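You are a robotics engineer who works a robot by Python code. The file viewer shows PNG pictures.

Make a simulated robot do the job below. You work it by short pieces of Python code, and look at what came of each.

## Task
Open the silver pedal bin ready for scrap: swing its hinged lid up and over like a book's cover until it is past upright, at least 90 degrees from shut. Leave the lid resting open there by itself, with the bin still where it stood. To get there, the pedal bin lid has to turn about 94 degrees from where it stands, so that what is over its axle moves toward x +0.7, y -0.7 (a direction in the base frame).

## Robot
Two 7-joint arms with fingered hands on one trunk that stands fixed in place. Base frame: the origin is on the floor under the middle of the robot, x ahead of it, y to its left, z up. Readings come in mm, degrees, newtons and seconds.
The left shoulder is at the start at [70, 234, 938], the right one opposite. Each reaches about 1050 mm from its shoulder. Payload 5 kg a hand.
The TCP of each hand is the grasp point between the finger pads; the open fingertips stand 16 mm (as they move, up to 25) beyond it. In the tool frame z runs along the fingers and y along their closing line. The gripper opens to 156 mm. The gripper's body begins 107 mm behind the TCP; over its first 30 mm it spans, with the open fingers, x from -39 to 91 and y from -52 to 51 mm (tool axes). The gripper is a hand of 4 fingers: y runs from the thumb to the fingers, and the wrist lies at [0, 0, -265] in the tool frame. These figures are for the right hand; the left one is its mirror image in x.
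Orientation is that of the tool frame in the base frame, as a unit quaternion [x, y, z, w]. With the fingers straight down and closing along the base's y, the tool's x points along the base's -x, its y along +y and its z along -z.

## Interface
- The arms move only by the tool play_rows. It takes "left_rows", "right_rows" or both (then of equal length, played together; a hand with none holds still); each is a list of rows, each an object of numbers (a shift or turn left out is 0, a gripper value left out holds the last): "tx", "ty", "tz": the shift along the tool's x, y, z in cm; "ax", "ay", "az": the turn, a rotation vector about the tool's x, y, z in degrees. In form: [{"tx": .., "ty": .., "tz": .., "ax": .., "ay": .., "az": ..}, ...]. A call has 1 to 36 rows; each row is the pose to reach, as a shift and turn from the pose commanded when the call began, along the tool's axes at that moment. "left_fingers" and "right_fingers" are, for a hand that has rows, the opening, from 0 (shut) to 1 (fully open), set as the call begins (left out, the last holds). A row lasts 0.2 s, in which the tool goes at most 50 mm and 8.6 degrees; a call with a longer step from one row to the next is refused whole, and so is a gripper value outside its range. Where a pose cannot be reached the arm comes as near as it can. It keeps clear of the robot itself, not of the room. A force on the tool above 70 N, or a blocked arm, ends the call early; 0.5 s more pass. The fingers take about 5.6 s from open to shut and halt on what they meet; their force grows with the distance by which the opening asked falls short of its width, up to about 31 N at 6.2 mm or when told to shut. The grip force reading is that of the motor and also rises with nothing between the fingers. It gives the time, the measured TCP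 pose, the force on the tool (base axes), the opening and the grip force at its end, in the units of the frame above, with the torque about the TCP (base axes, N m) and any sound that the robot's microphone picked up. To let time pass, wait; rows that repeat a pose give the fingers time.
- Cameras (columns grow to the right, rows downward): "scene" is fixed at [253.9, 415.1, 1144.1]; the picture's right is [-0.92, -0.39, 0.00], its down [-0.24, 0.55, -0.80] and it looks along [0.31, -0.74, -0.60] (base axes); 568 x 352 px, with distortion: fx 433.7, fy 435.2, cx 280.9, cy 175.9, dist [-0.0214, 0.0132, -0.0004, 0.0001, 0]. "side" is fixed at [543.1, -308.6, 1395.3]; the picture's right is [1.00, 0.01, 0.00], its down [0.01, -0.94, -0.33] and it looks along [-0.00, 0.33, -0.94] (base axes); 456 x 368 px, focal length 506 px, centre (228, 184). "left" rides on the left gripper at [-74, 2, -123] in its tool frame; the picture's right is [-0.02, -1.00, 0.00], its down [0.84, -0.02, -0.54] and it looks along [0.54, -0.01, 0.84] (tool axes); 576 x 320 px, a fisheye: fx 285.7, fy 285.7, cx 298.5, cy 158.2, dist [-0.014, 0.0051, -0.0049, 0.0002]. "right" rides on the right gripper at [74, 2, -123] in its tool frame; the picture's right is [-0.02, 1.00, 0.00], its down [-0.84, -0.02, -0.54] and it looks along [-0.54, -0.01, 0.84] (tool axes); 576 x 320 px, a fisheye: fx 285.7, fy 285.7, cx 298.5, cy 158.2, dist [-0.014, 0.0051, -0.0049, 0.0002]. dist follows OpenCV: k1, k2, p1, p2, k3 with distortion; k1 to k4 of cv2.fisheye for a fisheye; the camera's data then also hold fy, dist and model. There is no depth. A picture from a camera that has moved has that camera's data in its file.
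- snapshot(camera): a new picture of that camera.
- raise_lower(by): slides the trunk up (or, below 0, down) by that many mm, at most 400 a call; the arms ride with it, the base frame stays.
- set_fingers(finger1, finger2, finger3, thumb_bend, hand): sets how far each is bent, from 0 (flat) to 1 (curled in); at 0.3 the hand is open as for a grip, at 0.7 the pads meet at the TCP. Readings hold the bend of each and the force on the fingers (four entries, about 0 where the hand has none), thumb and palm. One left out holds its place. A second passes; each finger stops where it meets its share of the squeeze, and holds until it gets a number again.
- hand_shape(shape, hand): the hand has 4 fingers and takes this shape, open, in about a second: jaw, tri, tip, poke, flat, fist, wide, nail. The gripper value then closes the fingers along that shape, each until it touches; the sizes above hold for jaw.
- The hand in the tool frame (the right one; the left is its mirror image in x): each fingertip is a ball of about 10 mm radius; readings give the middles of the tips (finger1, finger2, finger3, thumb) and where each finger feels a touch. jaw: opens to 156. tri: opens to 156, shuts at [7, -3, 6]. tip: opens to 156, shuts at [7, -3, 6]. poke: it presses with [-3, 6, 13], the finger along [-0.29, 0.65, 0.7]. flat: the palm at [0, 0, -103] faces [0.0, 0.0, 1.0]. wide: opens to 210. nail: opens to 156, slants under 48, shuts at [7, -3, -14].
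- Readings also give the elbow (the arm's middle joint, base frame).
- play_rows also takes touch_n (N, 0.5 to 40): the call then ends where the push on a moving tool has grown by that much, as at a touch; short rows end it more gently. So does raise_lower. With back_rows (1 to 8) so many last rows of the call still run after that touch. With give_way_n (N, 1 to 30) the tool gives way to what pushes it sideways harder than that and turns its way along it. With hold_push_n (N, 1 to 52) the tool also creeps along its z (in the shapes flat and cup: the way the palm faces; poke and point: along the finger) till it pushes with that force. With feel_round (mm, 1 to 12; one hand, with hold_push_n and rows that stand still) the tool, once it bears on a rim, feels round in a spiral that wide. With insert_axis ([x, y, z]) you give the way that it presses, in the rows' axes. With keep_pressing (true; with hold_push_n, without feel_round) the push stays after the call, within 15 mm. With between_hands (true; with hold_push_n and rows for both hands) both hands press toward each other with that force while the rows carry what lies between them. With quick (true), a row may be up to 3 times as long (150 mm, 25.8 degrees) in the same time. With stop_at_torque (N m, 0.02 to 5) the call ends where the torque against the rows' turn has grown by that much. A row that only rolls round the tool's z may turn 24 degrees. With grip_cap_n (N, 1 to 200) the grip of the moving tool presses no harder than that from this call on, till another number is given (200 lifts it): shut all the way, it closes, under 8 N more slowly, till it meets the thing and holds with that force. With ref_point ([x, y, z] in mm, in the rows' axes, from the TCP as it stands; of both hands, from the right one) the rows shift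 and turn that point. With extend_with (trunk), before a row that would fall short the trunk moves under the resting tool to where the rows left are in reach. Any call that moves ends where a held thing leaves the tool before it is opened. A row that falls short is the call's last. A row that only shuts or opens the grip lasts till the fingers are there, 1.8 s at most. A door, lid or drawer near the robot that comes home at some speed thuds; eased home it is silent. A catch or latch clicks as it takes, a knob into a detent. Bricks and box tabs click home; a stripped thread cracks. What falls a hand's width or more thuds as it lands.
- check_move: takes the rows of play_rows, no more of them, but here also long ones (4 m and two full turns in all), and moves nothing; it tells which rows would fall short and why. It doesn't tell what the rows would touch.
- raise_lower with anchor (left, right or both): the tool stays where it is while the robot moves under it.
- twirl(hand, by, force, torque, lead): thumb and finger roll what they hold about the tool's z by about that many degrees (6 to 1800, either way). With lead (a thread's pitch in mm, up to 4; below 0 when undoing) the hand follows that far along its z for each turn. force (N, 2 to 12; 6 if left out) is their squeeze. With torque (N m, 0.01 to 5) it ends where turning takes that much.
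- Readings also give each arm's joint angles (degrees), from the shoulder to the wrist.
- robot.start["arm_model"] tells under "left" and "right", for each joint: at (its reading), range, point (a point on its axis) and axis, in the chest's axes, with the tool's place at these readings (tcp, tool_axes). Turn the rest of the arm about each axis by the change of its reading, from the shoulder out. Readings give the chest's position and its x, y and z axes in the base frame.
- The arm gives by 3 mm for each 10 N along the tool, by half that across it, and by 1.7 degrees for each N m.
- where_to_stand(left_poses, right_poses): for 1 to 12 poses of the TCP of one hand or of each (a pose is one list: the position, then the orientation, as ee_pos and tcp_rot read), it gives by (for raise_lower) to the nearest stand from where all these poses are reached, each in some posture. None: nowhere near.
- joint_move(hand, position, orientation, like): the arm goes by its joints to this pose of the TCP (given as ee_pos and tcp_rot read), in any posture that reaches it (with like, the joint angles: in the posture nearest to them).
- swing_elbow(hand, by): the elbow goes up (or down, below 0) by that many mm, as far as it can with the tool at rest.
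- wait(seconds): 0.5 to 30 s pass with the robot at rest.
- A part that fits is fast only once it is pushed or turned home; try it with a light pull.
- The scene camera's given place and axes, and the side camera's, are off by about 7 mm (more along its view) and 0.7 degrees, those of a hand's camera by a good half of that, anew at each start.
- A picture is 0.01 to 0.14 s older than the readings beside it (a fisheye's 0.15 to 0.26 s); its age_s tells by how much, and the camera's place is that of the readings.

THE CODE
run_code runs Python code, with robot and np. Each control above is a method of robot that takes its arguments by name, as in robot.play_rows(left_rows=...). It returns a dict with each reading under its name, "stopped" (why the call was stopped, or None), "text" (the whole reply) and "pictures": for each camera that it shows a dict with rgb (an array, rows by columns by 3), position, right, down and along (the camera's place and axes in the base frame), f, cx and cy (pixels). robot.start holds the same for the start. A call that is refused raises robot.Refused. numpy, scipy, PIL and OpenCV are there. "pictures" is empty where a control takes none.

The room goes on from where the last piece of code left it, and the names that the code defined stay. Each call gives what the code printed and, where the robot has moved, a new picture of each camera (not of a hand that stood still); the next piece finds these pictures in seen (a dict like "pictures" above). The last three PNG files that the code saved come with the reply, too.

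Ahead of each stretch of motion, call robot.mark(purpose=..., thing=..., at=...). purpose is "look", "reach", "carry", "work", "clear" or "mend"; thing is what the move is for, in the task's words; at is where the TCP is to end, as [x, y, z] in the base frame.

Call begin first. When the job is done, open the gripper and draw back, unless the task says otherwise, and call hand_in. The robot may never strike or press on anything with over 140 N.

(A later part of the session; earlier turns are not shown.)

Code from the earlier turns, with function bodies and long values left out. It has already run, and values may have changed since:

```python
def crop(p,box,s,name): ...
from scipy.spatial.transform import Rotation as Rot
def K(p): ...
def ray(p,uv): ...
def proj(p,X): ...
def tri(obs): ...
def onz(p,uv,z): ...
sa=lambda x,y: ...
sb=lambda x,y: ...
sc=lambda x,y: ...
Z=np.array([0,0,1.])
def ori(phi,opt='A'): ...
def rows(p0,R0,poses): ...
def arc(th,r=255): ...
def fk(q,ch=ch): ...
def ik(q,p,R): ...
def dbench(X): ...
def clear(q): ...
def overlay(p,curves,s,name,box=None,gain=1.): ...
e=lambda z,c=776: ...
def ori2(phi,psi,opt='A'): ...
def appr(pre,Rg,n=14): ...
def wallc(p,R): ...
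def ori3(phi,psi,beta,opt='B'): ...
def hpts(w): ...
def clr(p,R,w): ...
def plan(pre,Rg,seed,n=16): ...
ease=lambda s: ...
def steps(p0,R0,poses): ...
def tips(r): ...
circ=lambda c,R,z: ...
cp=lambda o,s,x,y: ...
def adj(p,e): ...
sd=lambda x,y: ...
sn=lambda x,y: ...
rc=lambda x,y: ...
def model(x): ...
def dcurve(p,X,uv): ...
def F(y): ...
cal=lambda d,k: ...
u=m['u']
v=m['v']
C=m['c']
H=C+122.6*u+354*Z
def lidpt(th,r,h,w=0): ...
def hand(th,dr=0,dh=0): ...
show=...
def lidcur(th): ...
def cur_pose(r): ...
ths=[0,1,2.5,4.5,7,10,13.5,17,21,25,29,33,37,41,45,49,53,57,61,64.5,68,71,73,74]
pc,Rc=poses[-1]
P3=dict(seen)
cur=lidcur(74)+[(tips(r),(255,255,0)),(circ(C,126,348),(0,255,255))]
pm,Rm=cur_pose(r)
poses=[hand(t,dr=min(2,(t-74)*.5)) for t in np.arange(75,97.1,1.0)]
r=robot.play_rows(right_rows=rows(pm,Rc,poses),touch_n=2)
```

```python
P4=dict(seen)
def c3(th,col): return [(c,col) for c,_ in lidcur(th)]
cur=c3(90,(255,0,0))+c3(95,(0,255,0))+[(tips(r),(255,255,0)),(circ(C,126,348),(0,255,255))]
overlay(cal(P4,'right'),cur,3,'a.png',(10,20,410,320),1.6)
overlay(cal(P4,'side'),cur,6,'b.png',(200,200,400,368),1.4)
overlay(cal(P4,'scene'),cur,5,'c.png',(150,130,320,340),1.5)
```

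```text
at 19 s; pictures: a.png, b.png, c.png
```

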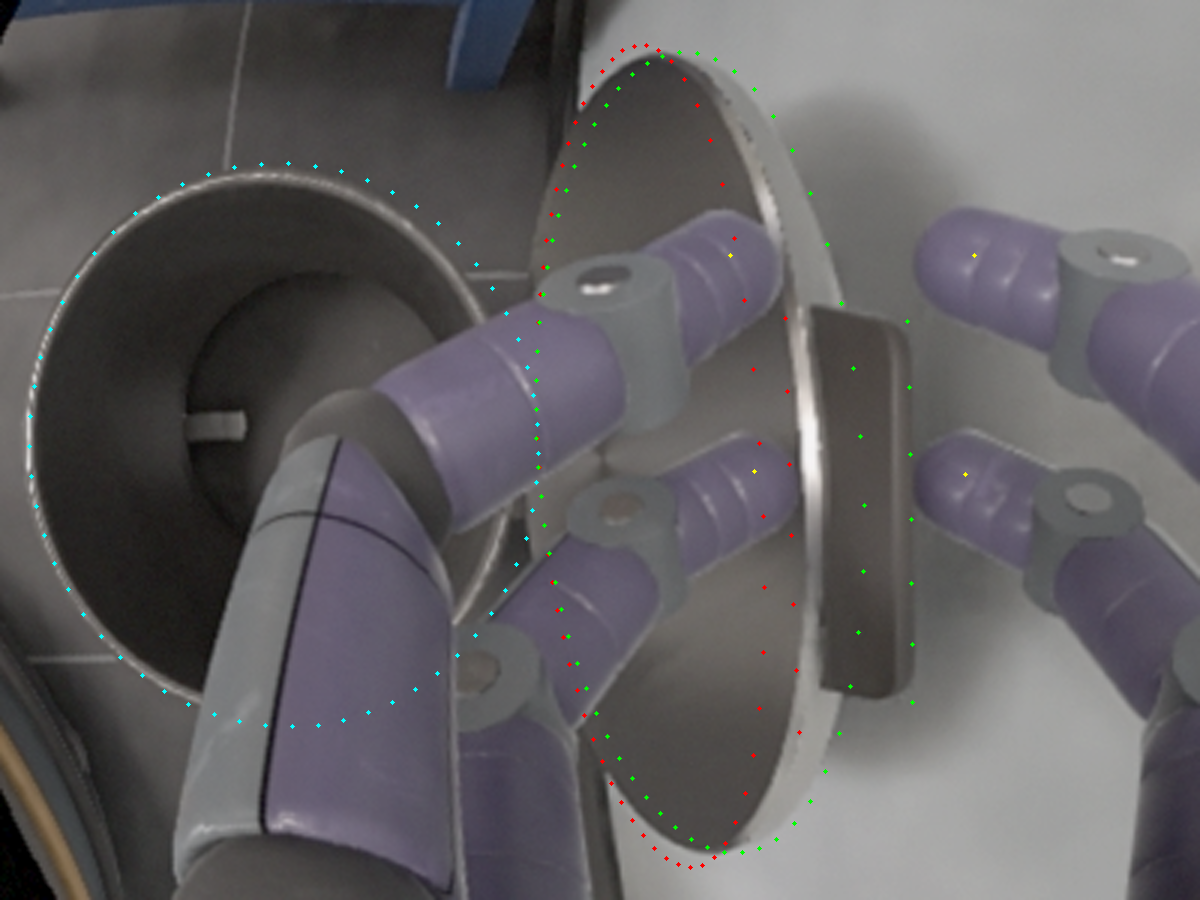

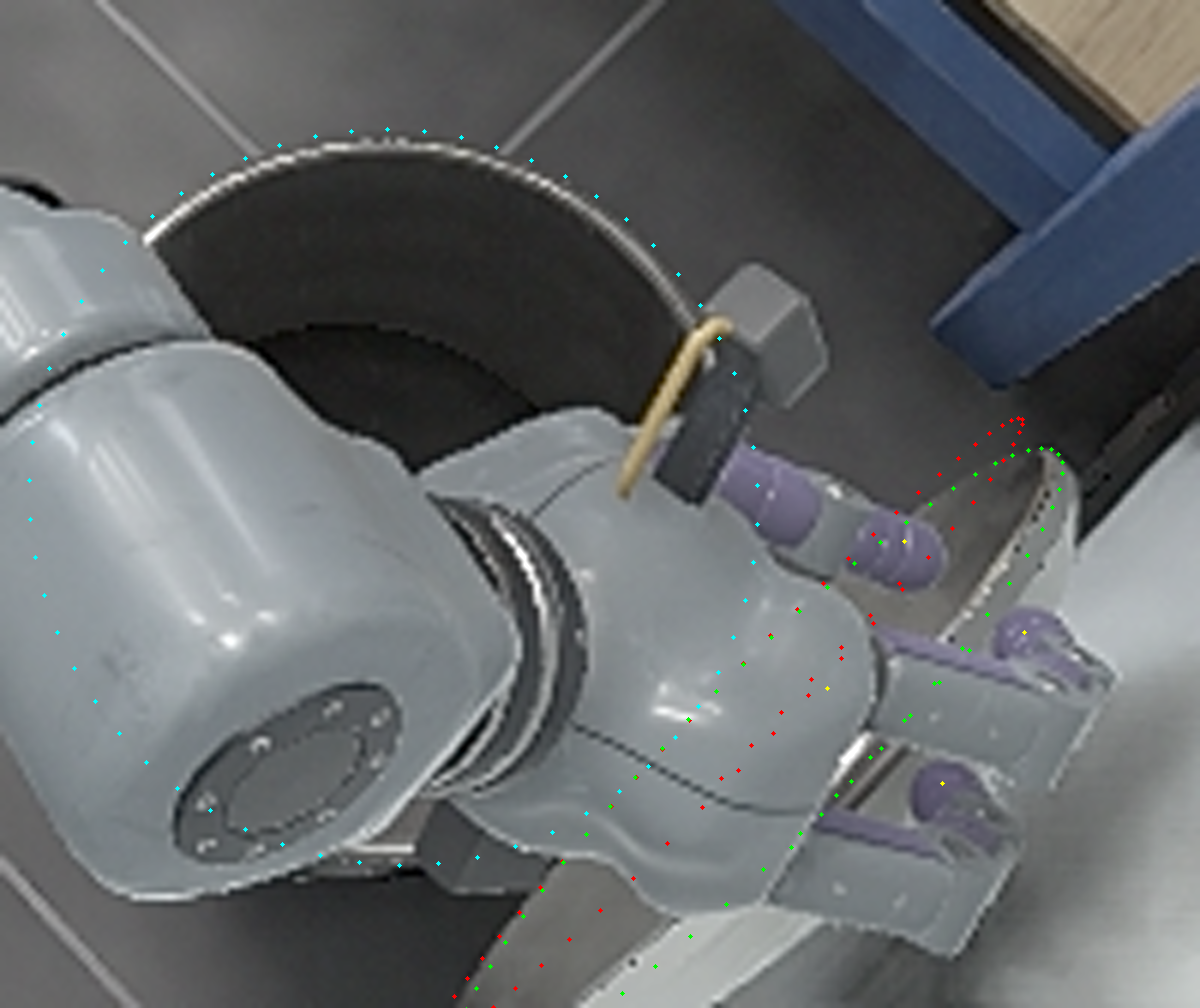

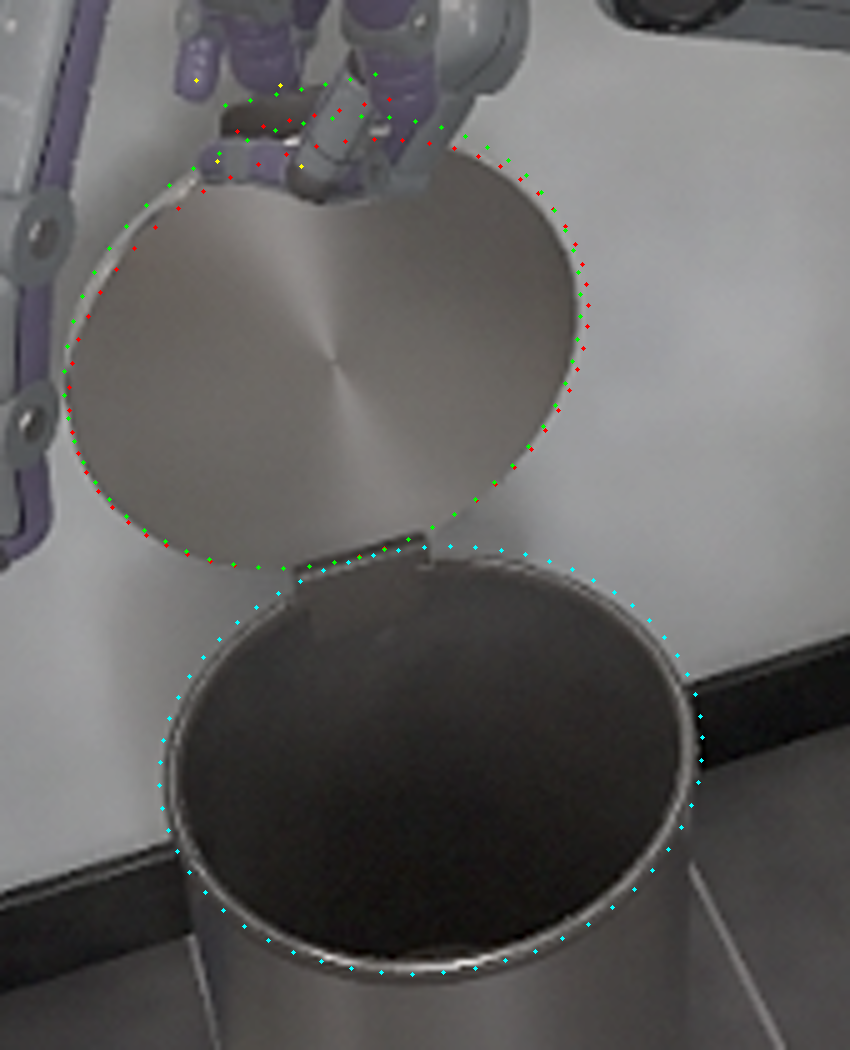

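```python
pm,Rm=cur_pose(r)
path=[(-2,0,0),(-4,0,1),(-5,0,6),(-5,0,16),(-7,-1,29),(-14,-3,41),(-28,-7,49),(-47,-13,53),(-68,-20,55),(-89,-27,55),(-107,-33,55),(-120,-37,55),(-127,-39,55),(-130,-40,55)]
poses=[(pm+a*u+b*v+c*Z,Rm) for a,b,c in path]
rw=rows(pm,Rm,poses)
c=robot.check_move(right_rows=rw)['text'];print(c)
if c.startswith('every'):
    robot.mark(purpose='clear',thing='pedal bin lid',at=[float(x) for x in poses[-1][0]])
    r=robot.play_rows(right_rows=rw,right_fingers=1.0);show(r)
```

```text
every row is in reach
right fingertips at the last pose, as now bent (base frame): [[626.0, -172.0, 687.0], [608.0, -207.0, 668.0], [585.0, -183.0, 646.0], [602.0, -148.0, 666.0]]
None time_s: 22.2
right_ee_pos: [601.7, -177.0, 670.3]
right_tcp_rot: [0.83, 0.422, 0.333, 0.149]
right_ft_force: [0.6, 0.5, -0.1]
right_wrist_torque: [0.03, -0.02, 0.0]
right_width: 156.0
right_finger_force: 0.0
right_shape: jaw
right_bend: [0.3, 0.3, 0.3, 0.29]
right_finger forces: [0.1, 0.0, 0.1, 0.0, 0.1, 0.1]
right_fingertips: [[22.6, 86.4, 5.5], [-21.9, 87.4, 5.8], [-22.0, -88.2, 5.9], [21.8, -87.9, 7.3]]
right_joint angles: [9.3, 41.0, -30.6, 138.3, 12.3, -86.7, 85.0]
right_elbow: [143.8, -453.6, 671.7]
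right joints allow a turn about the tool's z of: [120.0, -290.0]
chest position: [0.7, 0.2, 938.8]
at 22 s; pictures: scene, right, side
```

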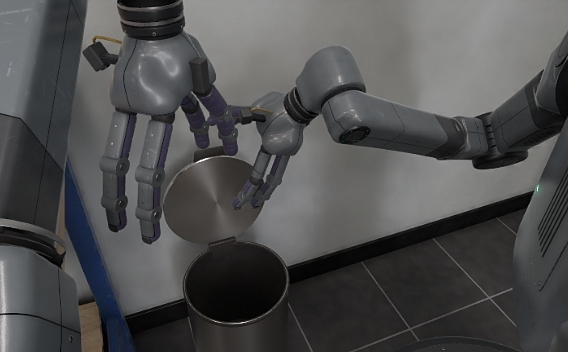

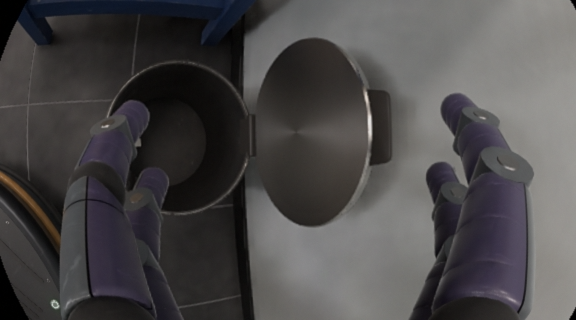

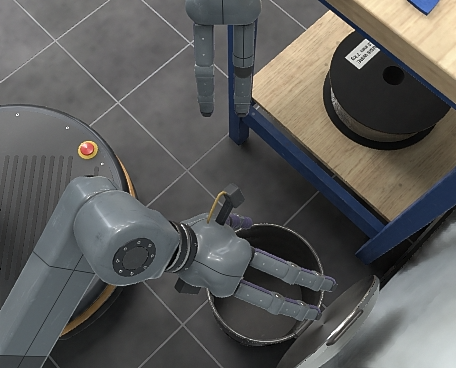

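```python
import time
P5=dict(seen);time.sleep(3)
s1=robot.snapshot(camera='side');s2=robot.snapshot(camera='scene')
P6={'side':s1['pictures']['side'],'scene':s2['pictures']['scene']}
cur=c3(90,(255,0,0))+c3(95,(0,255,0))+[(circ(C,126,348),(0,255,255))]
overlay(cal(P5,'side'),cur,8,'a.png',(270,260,400,368),1.3)
overlay(cal(P6,'side'),cur,8,'b.png',(270,260,400,368),1.3)
overlay(cal(P6,'scene'),cur,5,'c.png',(150,130,320,340),1.5)
pts=np.vstack([c for c,_ in lidcur(94.5)])
print([np.linalg.norm(pts-t,axis=1).min().round() for t in tips(r)])
```

```text
[np.float64(120.0), np.float64(98.0), np.float64(202.0), np.float64(213.0)]
at 22 s; pictures: a.png, b.png, c.png
```

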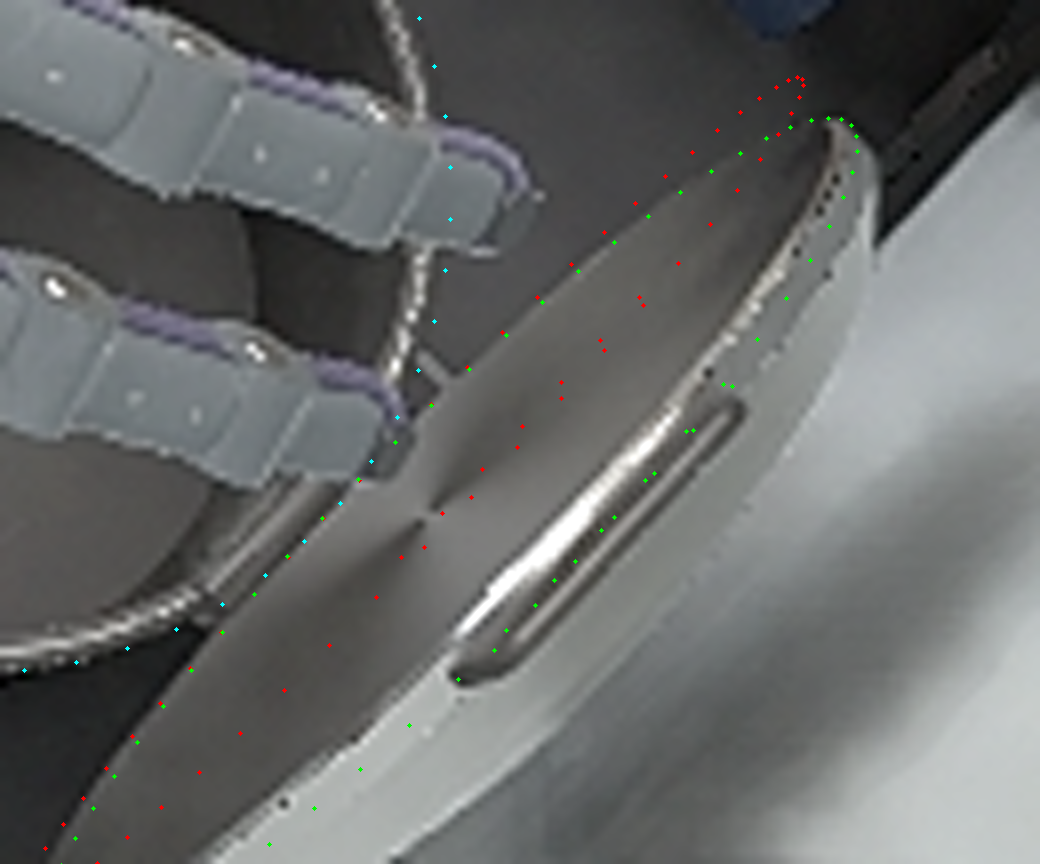

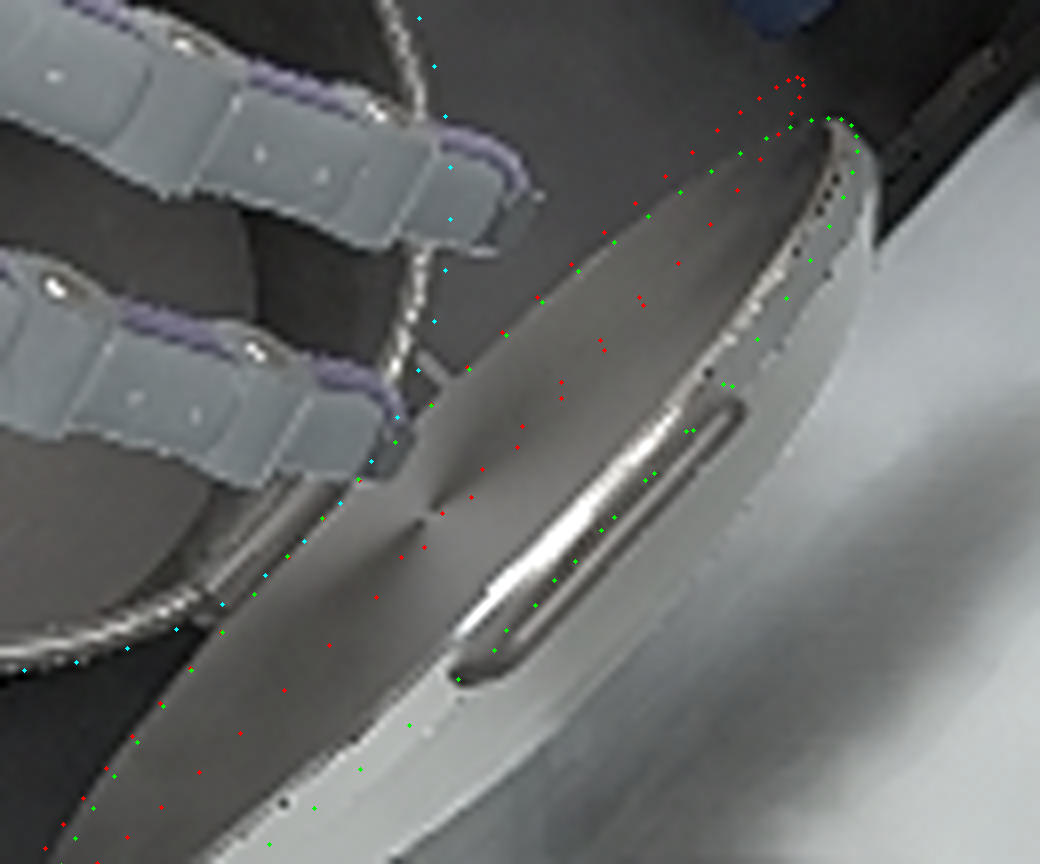

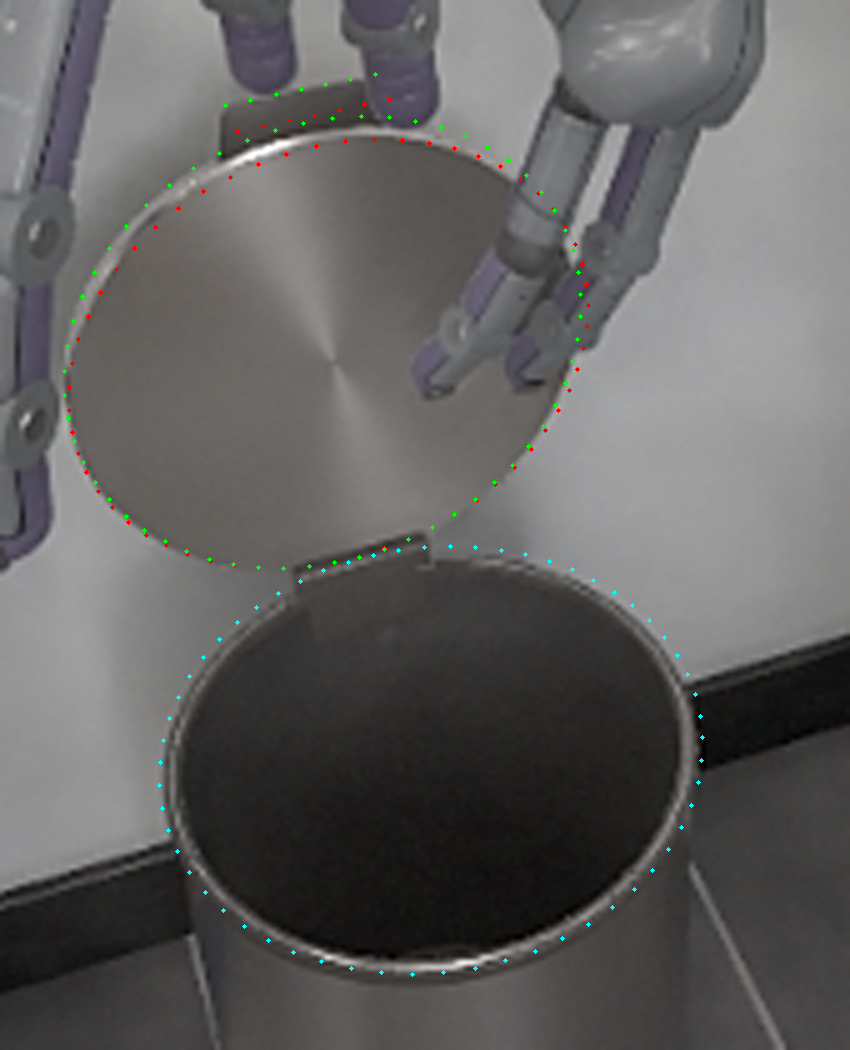

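Request:
hand_in()

```text
Handed in.
```

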